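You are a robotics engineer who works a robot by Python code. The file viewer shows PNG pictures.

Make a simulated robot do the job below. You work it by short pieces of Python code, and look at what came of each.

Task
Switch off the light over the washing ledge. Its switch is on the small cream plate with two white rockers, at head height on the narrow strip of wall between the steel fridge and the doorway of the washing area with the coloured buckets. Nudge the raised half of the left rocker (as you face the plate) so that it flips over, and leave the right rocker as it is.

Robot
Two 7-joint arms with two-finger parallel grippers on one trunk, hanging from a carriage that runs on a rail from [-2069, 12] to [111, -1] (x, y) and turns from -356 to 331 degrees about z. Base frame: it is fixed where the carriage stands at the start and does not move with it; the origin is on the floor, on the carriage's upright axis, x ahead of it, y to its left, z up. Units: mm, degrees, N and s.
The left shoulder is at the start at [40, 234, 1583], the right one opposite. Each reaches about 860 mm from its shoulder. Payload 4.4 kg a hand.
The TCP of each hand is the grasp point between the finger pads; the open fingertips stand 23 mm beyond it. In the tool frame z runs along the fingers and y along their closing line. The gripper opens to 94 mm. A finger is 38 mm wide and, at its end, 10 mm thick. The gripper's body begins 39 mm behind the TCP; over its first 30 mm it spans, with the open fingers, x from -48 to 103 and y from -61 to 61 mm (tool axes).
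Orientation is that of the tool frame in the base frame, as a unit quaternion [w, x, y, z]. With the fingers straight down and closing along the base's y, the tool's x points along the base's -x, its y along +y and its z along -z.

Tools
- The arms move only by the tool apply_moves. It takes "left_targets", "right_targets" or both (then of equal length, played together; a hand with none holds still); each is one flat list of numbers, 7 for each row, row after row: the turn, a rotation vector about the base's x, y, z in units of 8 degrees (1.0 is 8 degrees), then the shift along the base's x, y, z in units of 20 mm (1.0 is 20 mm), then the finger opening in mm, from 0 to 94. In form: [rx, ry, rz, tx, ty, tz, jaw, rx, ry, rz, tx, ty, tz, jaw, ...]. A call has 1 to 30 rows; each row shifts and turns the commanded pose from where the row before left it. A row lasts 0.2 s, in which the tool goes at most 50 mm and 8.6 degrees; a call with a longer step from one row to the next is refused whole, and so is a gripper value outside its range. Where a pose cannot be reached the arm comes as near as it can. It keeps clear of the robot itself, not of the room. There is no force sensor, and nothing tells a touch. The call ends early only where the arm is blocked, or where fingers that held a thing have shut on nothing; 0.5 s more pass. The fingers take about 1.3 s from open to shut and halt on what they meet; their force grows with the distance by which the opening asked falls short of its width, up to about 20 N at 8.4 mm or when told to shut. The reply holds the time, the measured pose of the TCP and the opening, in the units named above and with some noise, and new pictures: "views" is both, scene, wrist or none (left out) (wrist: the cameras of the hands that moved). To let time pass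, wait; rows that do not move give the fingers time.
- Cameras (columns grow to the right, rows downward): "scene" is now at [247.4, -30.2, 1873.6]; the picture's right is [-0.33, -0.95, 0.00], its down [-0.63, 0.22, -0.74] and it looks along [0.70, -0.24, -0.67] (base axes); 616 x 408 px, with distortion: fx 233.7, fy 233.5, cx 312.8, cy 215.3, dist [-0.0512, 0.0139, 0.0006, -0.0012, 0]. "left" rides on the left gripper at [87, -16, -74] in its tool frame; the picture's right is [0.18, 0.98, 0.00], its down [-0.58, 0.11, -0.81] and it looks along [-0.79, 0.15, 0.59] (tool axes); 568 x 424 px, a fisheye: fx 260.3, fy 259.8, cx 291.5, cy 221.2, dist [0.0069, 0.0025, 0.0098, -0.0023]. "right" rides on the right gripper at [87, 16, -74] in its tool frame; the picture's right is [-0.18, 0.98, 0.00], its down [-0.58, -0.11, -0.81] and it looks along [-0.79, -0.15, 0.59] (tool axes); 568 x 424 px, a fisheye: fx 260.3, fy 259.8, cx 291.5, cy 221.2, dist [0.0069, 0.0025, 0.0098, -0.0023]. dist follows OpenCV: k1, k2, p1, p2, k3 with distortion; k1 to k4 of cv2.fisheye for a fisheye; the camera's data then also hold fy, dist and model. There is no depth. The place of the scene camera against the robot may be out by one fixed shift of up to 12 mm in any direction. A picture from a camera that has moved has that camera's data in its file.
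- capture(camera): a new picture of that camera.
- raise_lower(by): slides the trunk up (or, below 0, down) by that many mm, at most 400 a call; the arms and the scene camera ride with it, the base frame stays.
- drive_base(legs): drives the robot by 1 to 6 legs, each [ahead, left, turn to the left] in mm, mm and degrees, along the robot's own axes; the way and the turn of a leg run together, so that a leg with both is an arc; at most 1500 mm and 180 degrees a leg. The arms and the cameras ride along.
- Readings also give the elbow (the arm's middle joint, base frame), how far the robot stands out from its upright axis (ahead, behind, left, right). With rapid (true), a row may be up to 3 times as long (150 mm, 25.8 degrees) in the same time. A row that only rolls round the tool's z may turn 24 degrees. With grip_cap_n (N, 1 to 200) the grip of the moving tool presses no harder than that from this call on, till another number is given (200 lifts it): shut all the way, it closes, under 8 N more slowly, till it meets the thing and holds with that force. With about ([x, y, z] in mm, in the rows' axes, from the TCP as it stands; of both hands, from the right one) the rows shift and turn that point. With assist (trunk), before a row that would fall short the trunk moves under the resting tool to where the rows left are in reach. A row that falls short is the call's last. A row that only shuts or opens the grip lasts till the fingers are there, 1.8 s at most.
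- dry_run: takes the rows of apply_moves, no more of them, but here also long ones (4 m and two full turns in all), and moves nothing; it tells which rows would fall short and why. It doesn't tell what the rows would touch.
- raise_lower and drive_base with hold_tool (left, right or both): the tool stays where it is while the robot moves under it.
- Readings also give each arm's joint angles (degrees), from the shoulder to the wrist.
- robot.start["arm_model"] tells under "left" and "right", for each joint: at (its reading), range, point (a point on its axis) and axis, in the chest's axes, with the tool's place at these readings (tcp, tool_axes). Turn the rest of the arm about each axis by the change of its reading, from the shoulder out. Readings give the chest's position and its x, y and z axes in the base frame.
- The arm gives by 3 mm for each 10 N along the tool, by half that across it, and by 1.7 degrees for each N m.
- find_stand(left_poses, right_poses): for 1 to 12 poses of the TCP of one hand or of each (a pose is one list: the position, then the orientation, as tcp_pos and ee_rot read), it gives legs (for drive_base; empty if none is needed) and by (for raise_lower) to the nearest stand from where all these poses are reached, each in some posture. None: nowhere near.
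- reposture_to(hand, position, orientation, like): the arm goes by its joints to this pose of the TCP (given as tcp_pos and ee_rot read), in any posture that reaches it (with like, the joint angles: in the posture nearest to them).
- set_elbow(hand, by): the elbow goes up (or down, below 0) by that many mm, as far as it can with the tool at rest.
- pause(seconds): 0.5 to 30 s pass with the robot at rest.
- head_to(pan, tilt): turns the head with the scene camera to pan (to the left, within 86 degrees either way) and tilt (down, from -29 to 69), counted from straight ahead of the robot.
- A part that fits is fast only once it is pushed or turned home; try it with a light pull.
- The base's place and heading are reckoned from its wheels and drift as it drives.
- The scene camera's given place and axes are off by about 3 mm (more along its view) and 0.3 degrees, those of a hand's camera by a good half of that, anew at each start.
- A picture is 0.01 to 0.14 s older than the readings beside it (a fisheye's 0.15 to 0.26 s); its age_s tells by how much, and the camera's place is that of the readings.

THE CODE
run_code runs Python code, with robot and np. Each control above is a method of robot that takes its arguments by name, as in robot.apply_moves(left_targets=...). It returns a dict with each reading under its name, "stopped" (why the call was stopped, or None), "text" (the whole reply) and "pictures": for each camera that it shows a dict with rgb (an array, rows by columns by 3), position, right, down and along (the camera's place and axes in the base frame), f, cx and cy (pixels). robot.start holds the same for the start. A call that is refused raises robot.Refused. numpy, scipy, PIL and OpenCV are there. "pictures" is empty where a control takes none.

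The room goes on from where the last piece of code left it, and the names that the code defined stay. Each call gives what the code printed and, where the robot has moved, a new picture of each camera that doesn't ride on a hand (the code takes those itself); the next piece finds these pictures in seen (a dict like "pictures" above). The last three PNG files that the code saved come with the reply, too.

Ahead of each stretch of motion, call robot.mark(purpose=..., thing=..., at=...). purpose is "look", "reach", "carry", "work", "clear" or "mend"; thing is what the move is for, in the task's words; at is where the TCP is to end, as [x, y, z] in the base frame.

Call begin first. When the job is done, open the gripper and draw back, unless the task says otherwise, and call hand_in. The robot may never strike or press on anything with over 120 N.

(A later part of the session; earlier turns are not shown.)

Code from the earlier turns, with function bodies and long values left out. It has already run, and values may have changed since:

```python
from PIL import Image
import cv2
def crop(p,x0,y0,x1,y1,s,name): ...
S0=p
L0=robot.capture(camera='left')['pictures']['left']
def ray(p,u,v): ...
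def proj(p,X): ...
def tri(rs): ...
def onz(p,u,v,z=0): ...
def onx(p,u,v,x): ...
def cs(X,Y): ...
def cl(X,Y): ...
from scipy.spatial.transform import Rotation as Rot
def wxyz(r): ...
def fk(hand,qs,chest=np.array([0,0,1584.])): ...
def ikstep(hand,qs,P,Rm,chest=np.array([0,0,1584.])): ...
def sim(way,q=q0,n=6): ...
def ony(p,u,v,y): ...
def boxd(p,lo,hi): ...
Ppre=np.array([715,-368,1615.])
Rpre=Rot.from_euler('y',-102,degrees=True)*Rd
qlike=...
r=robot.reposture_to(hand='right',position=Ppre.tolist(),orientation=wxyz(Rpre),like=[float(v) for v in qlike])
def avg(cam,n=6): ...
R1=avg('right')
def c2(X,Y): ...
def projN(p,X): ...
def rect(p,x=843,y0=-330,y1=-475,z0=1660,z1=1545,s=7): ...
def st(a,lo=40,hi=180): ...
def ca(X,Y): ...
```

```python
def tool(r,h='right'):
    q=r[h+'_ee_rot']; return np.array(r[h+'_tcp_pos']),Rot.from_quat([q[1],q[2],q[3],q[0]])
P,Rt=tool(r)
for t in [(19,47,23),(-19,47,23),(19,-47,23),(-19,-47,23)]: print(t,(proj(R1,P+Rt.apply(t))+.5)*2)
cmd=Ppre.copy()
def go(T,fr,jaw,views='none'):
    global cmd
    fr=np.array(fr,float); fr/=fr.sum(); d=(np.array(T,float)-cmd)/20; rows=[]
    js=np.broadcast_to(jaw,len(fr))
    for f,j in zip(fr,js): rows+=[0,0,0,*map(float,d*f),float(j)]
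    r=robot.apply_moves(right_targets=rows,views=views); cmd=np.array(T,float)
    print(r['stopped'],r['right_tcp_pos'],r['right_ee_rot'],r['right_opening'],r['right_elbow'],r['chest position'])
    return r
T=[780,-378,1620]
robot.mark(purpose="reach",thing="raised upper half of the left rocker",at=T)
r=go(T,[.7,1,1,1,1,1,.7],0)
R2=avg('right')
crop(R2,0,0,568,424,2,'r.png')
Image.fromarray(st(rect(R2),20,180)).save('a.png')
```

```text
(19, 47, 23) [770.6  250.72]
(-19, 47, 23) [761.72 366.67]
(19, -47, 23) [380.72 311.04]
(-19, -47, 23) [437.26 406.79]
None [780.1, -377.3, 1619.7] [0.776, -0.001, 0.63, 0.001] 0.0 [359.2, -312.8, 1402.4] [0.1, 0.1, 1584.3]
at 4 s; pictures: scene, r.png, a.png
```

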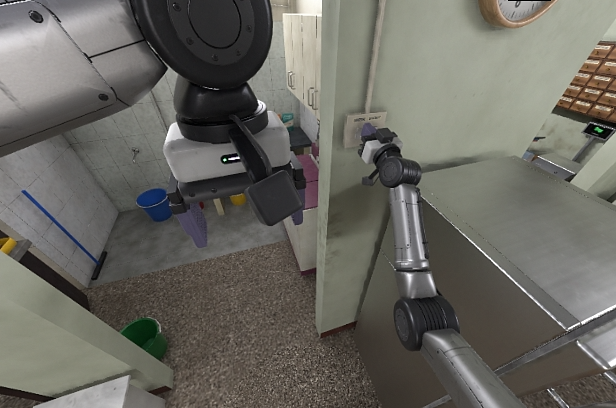

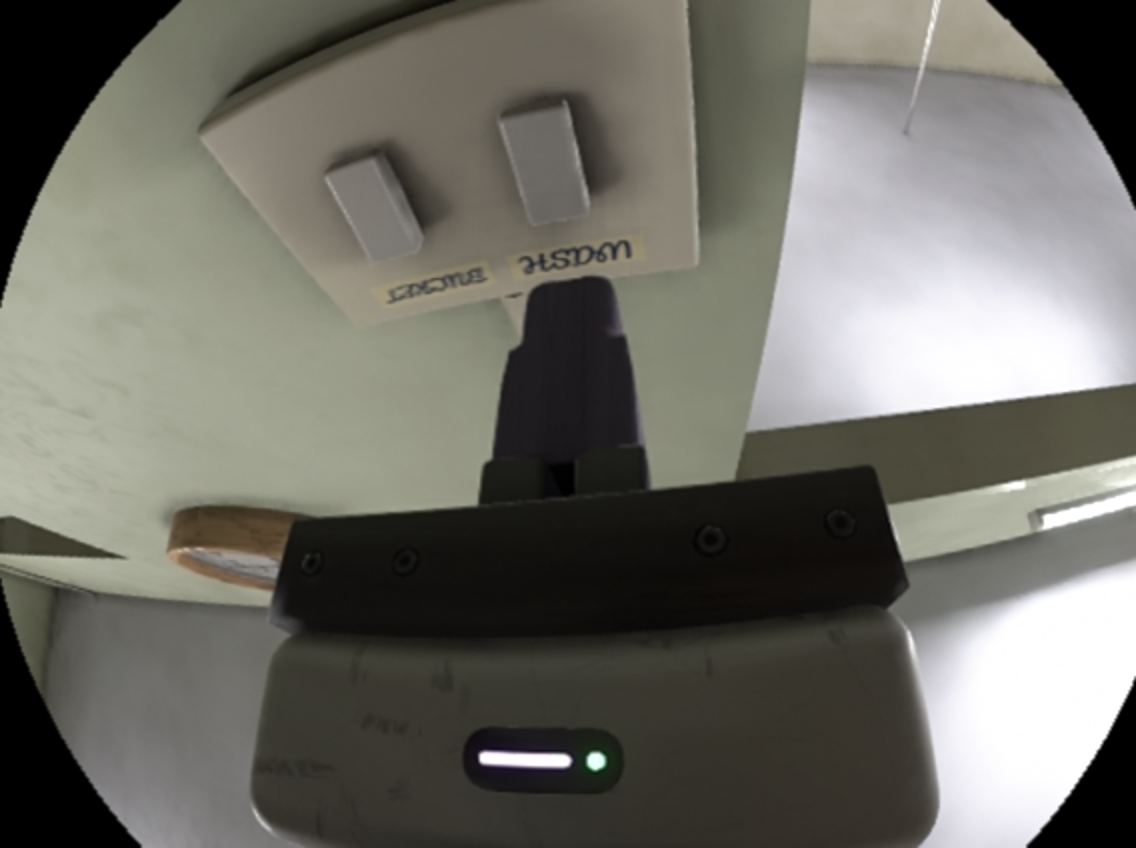

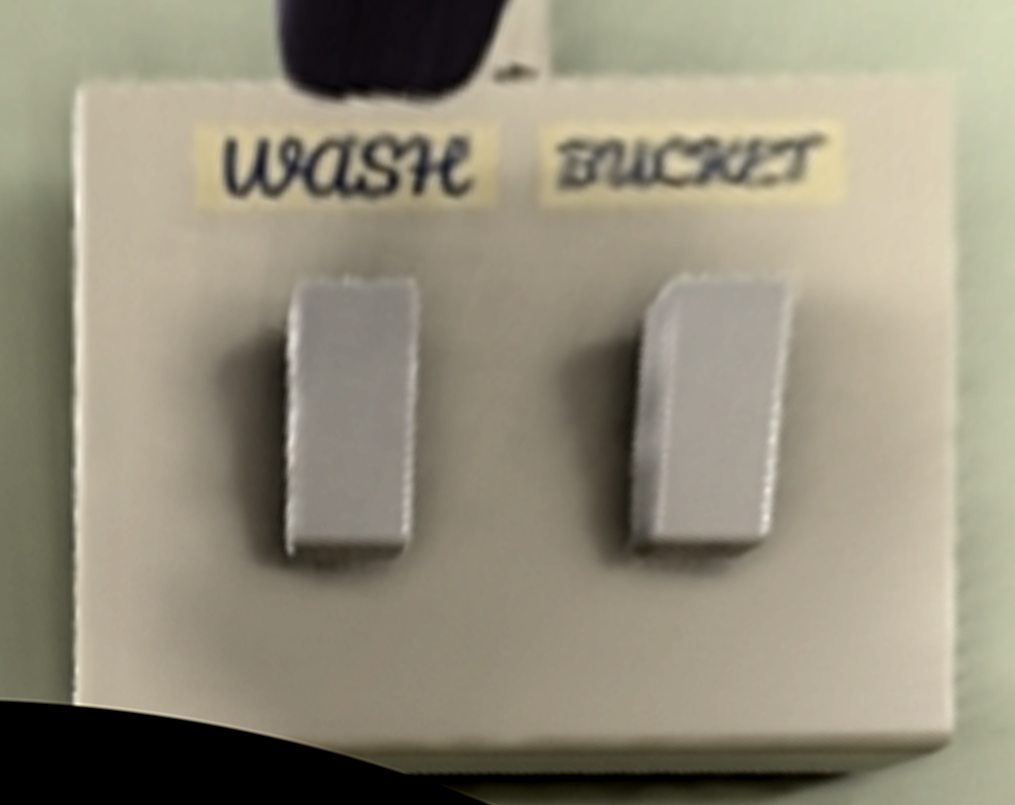

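```python
def rr(p,X,Y):
    W=np.array([843,-330-X/7,1660-Y/7]); d=W-p['position']; return p['position'],d/np.linalg.norm(d)
for n,a,b in [('L tl',(296,294),(298,279)),('L tr',(416,294),(418,279)),('L br',(407,547),(406,540)),('L bl',(283,547),(288,540)),
 ('R tl',(666,292),(677,276)),('R tr',(785,292),(797,276)),('R br',(764,544),(768,538)),('R bl',(648,544),(652,538)),
 ('P tl',(70,73),(77,85)),('P tr',(957,66),(953,77)),('P br',(958,738),(952,730)),('mark',(513,66),(513,73)),('lab',(468,188),(468,192))]:
    print(n,tri([rr(R1,*a),rr(R2,*b)]))
P,Rt=tool(r); E=P+Rt.apply([19,0,23]); print(E,(proj(R2,E)+.5)*2)
print(onx(R2,*c2(571,280),E[0]))
print(R1['position'],R2['position'])
crop(R2,220,30,340,190,7,'a.png')
```

```text
L tl (array([ 835.89, -371.65, 1614.09]), [np.float64(0.19300646671119848), np.float64(0.1930064667113121)])
L tr (array([ 835.69, -387.9 , 1613.95]), [np.float64(0.007954985485169253), np.float64(0.007954985484706556)])
L br (array([ 837.48, -386.87, 1579.91]), [np.float64(0.1515673889910252), np.float64(0.15156738899126013)])
L bl (array([ 838.  , -370.29, 1580.13]), [np.float64(0.39789554385707826), np.float64(0.3978955438571428)])
R tl (array([ 834.82, -421.99, 1613.68]), [np.float64(0.16581141034766814), np.float64(0.16581141034770655)])
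R tr (array([ 835.1 , -438.25, 1613.87]), [np.float64(0.04757505424499853), np.float64(0.04757505424510642)])
R br (array([ 839.06, -437.16, 1580.95]), [np.float64(0.11752748169728082), np.float64(0.11752748169737737)])
R bl (array([ 838.39, -420.74, 1580.65]), [np.float64(0.04043941461748561), np.float64(0.04043941461730149)])
P tl (array([ 848.37, -339.9 , 1653.56]), [np.float64(0.2343849982400753), np.float64(0.23438499823989276)])
P tr (array([ 846.72, -469.26, 1653.17]), [np.float64(0.2292675653836356), np.float64(0.22926756538344692)])
P br (array([ 844.39, -467.49, 1555.5 ]), [np.float64(0.6842068695124659), np.float64(0.684206869512396)])
mark (array([ 845.7 , -404.16, 1652.53]), [np.float64(0.10115602172554743), np.float64(0.10115602172541763)])
lab (array([ 844.79, -397.36, 1634.28]), [np.float64(0.05004479574622803), np.float64(0.05004479574631294)])
[ 806.51 -377.23 1605.83] [564.49 276.  ]
[ 806.51 -376.07 1607.53]
[ 659.3 -350.8 1516.3] [ 724.4 -360.4 1519.7]
at 4 s; pictures: a.png
```

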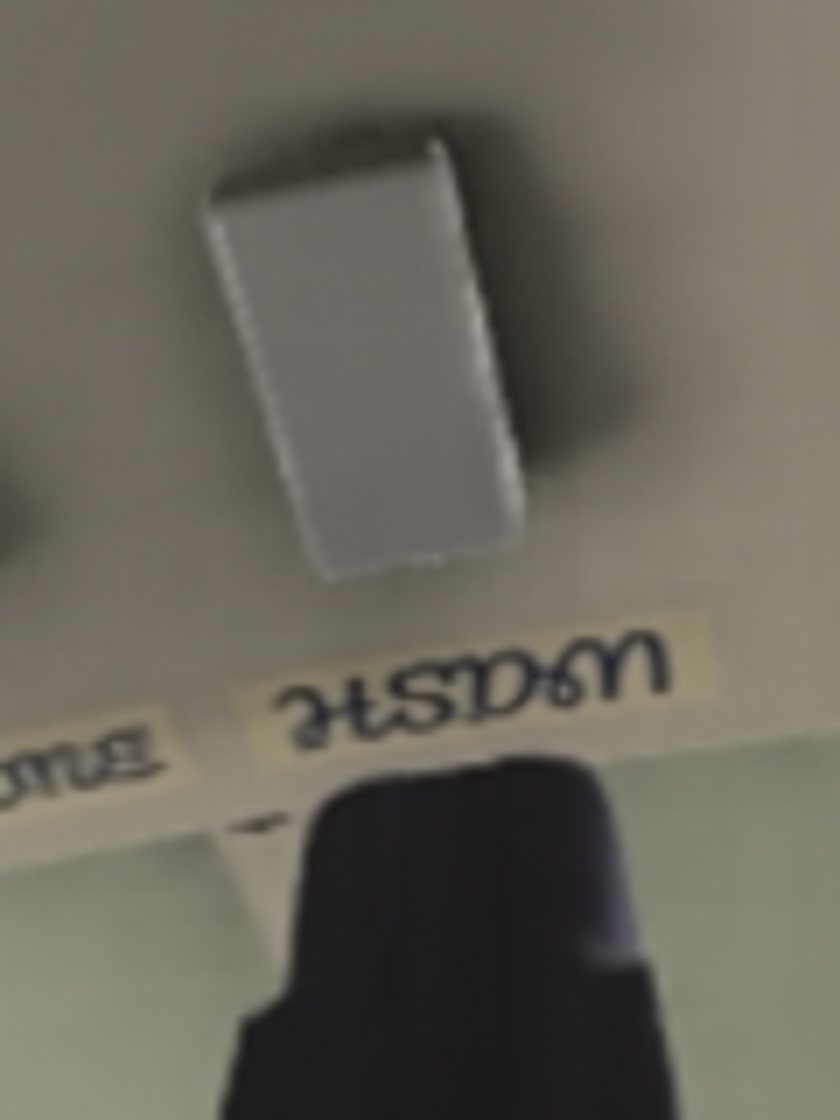

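```python
T=[812.5,-380.3,1620]
robot.mark(purpose="work",thing="raised upper half of the left rocker",at=T)
r=go(T,[8,8,6,4,2.5,2,2],0)
R3=avg('right')
crop(R3,0,0,568,424,2,'r.png')
Image.fromarray(st(rect(R3),20,180)).save('a.png')
```

```text
None [810.0, -379.1, 1619.2] [0.776, -0.002, 0.631, 0.002] 0.0 [373.3, -322.3, 1428.4] [-0.3, 0.2, 1584.3]
at 6 s; pictures: scene, r.png, a.png
```

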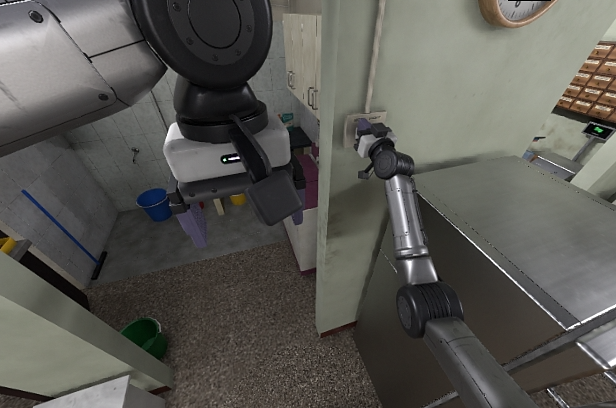

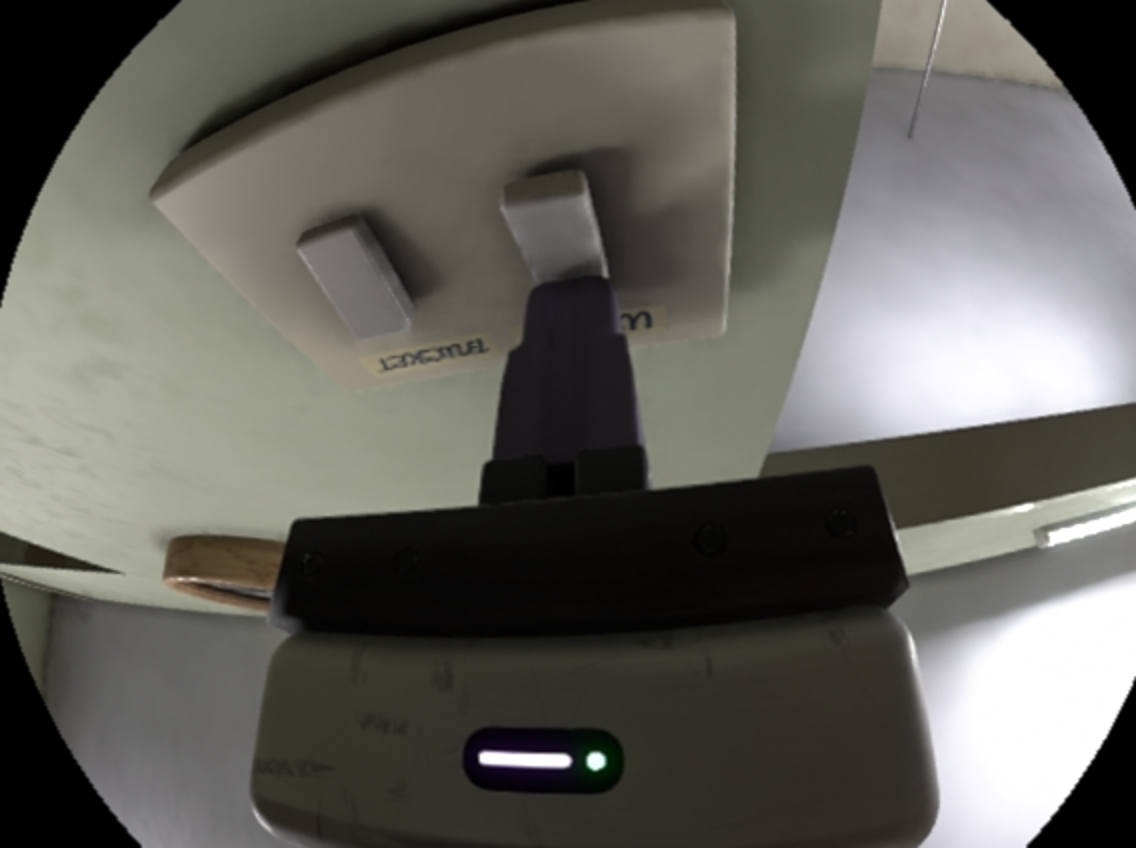

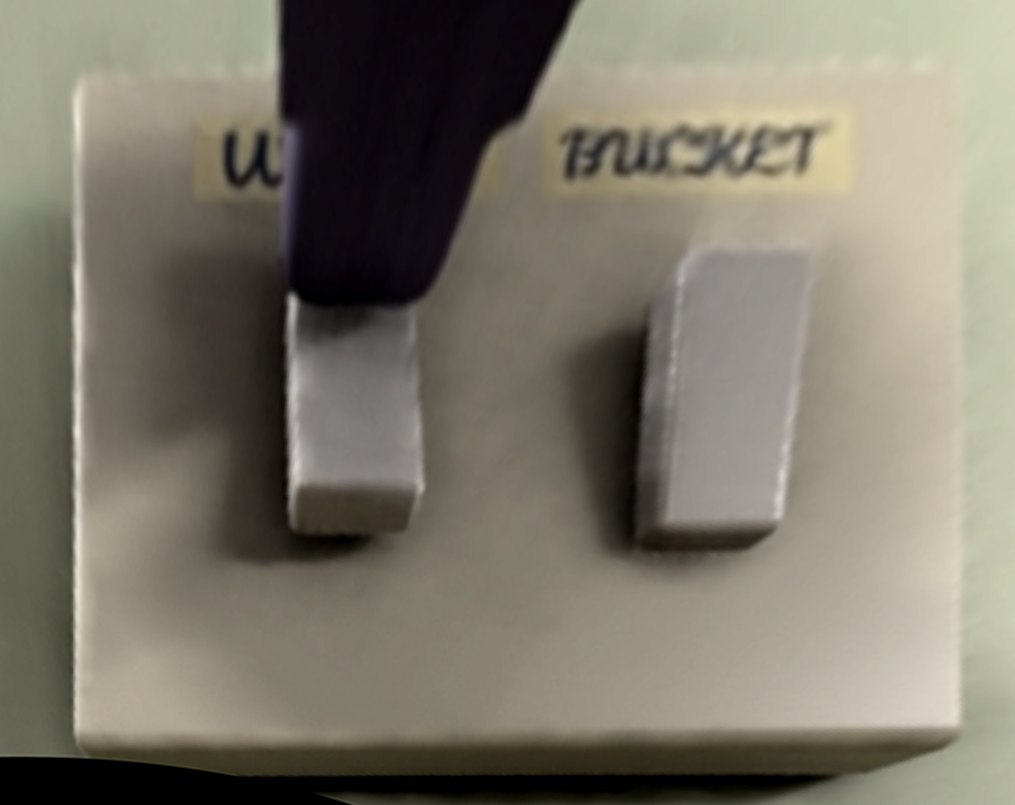

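```python
T=[690,-368,1612]
robot.mark(purpose="clear",thing="left rocker of the cream switch plate",at=T)
r=go(T,[12,20,22,22,20,16,10],[0,0,94,94,94,94,94])
R4=avg('right'); S4=avg('scene',3)
print(robot.capture(camera='scene')['text'])
crop(R4,0,0,568,424,2,'r.png')
Image.fromarray(np.hstack([st(rect(R1,s=5),20,180),st(rect(R4,s=5),20,180)])).save('a.png')
Image.fromarray(np.hstack([S0['rgb'],S4['rgb']])).save('b.png')
```

```text
None [690.1, -367.4, 1612.6] [0.776, 0.0, 0.63, -0.001] 93.9 [317.8, -301.4, 1340.4] [0.1, 0.1, 1584.0]
taken
at 8 s; pictures: scene, r.png, a.png, b.png
```

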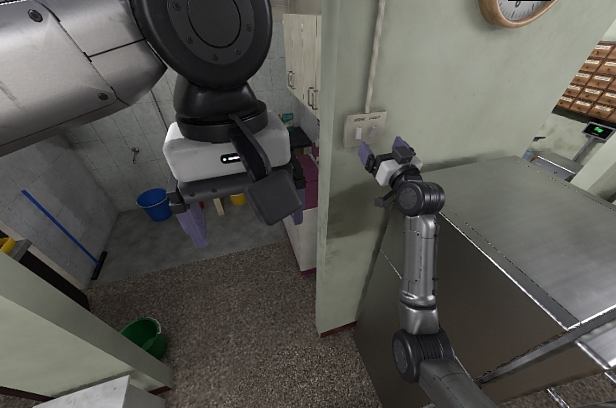

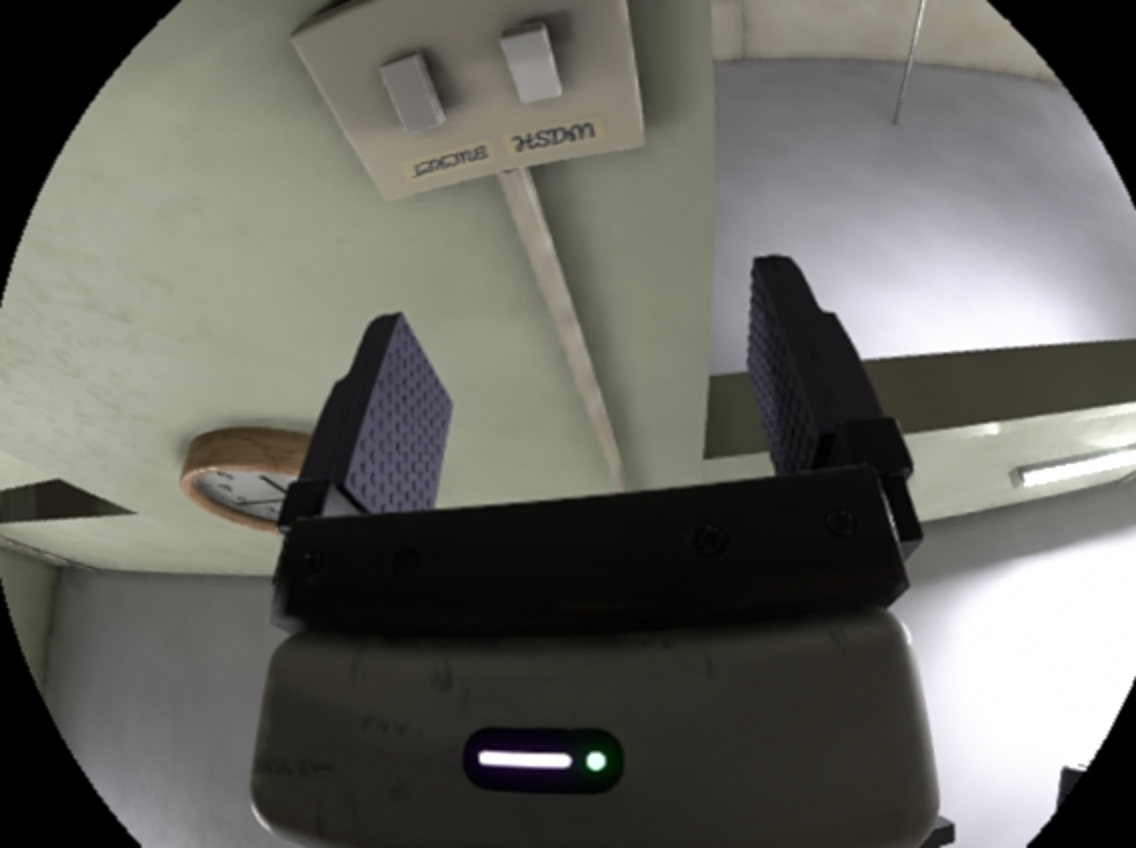

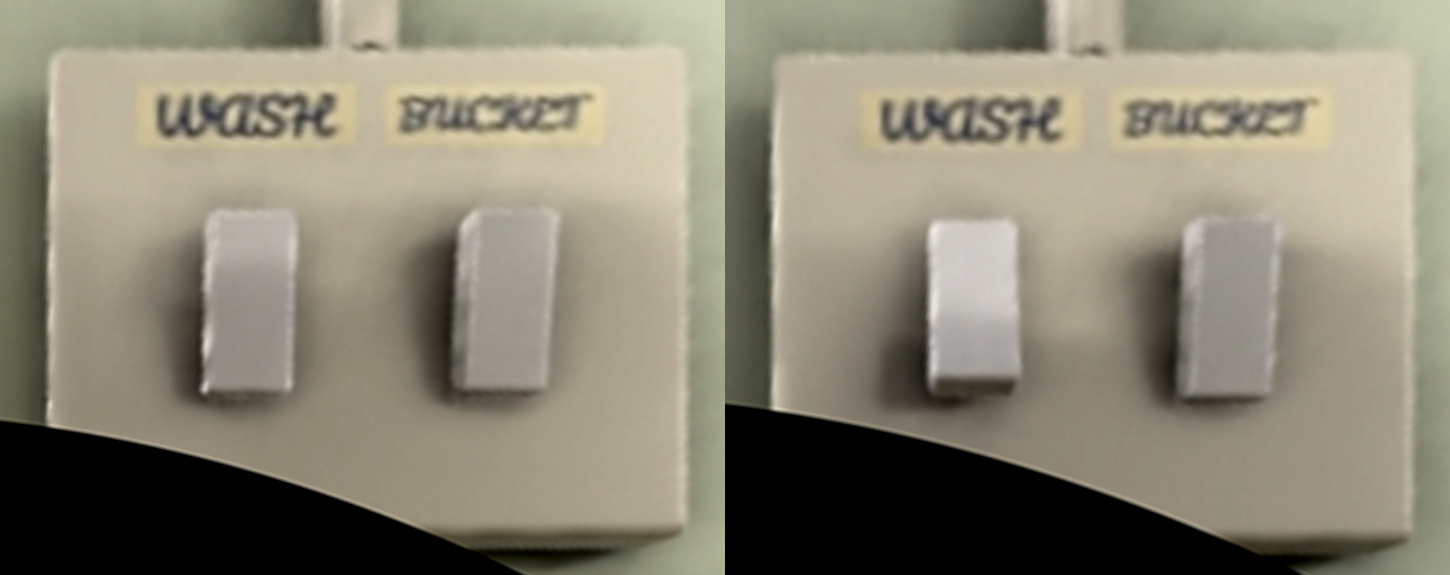

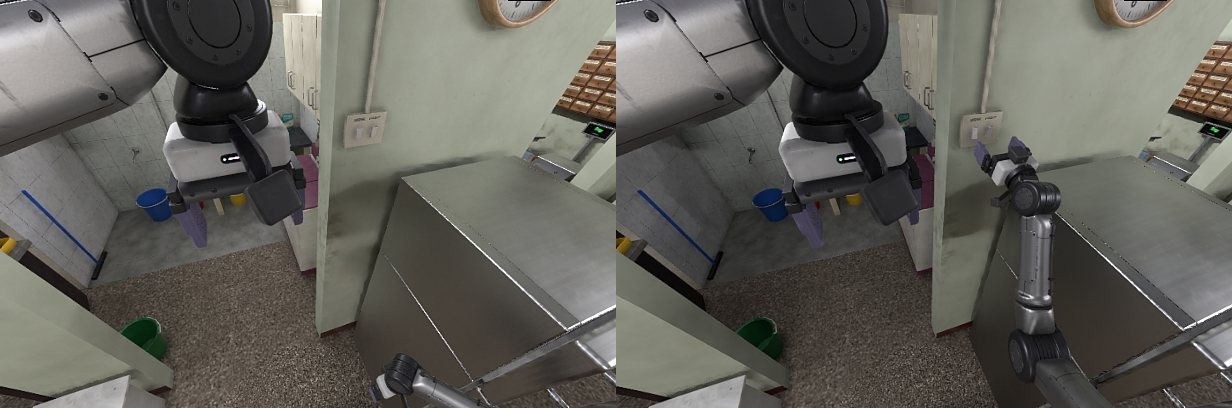

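Request:
hand_in()

```text
Handed in.
```

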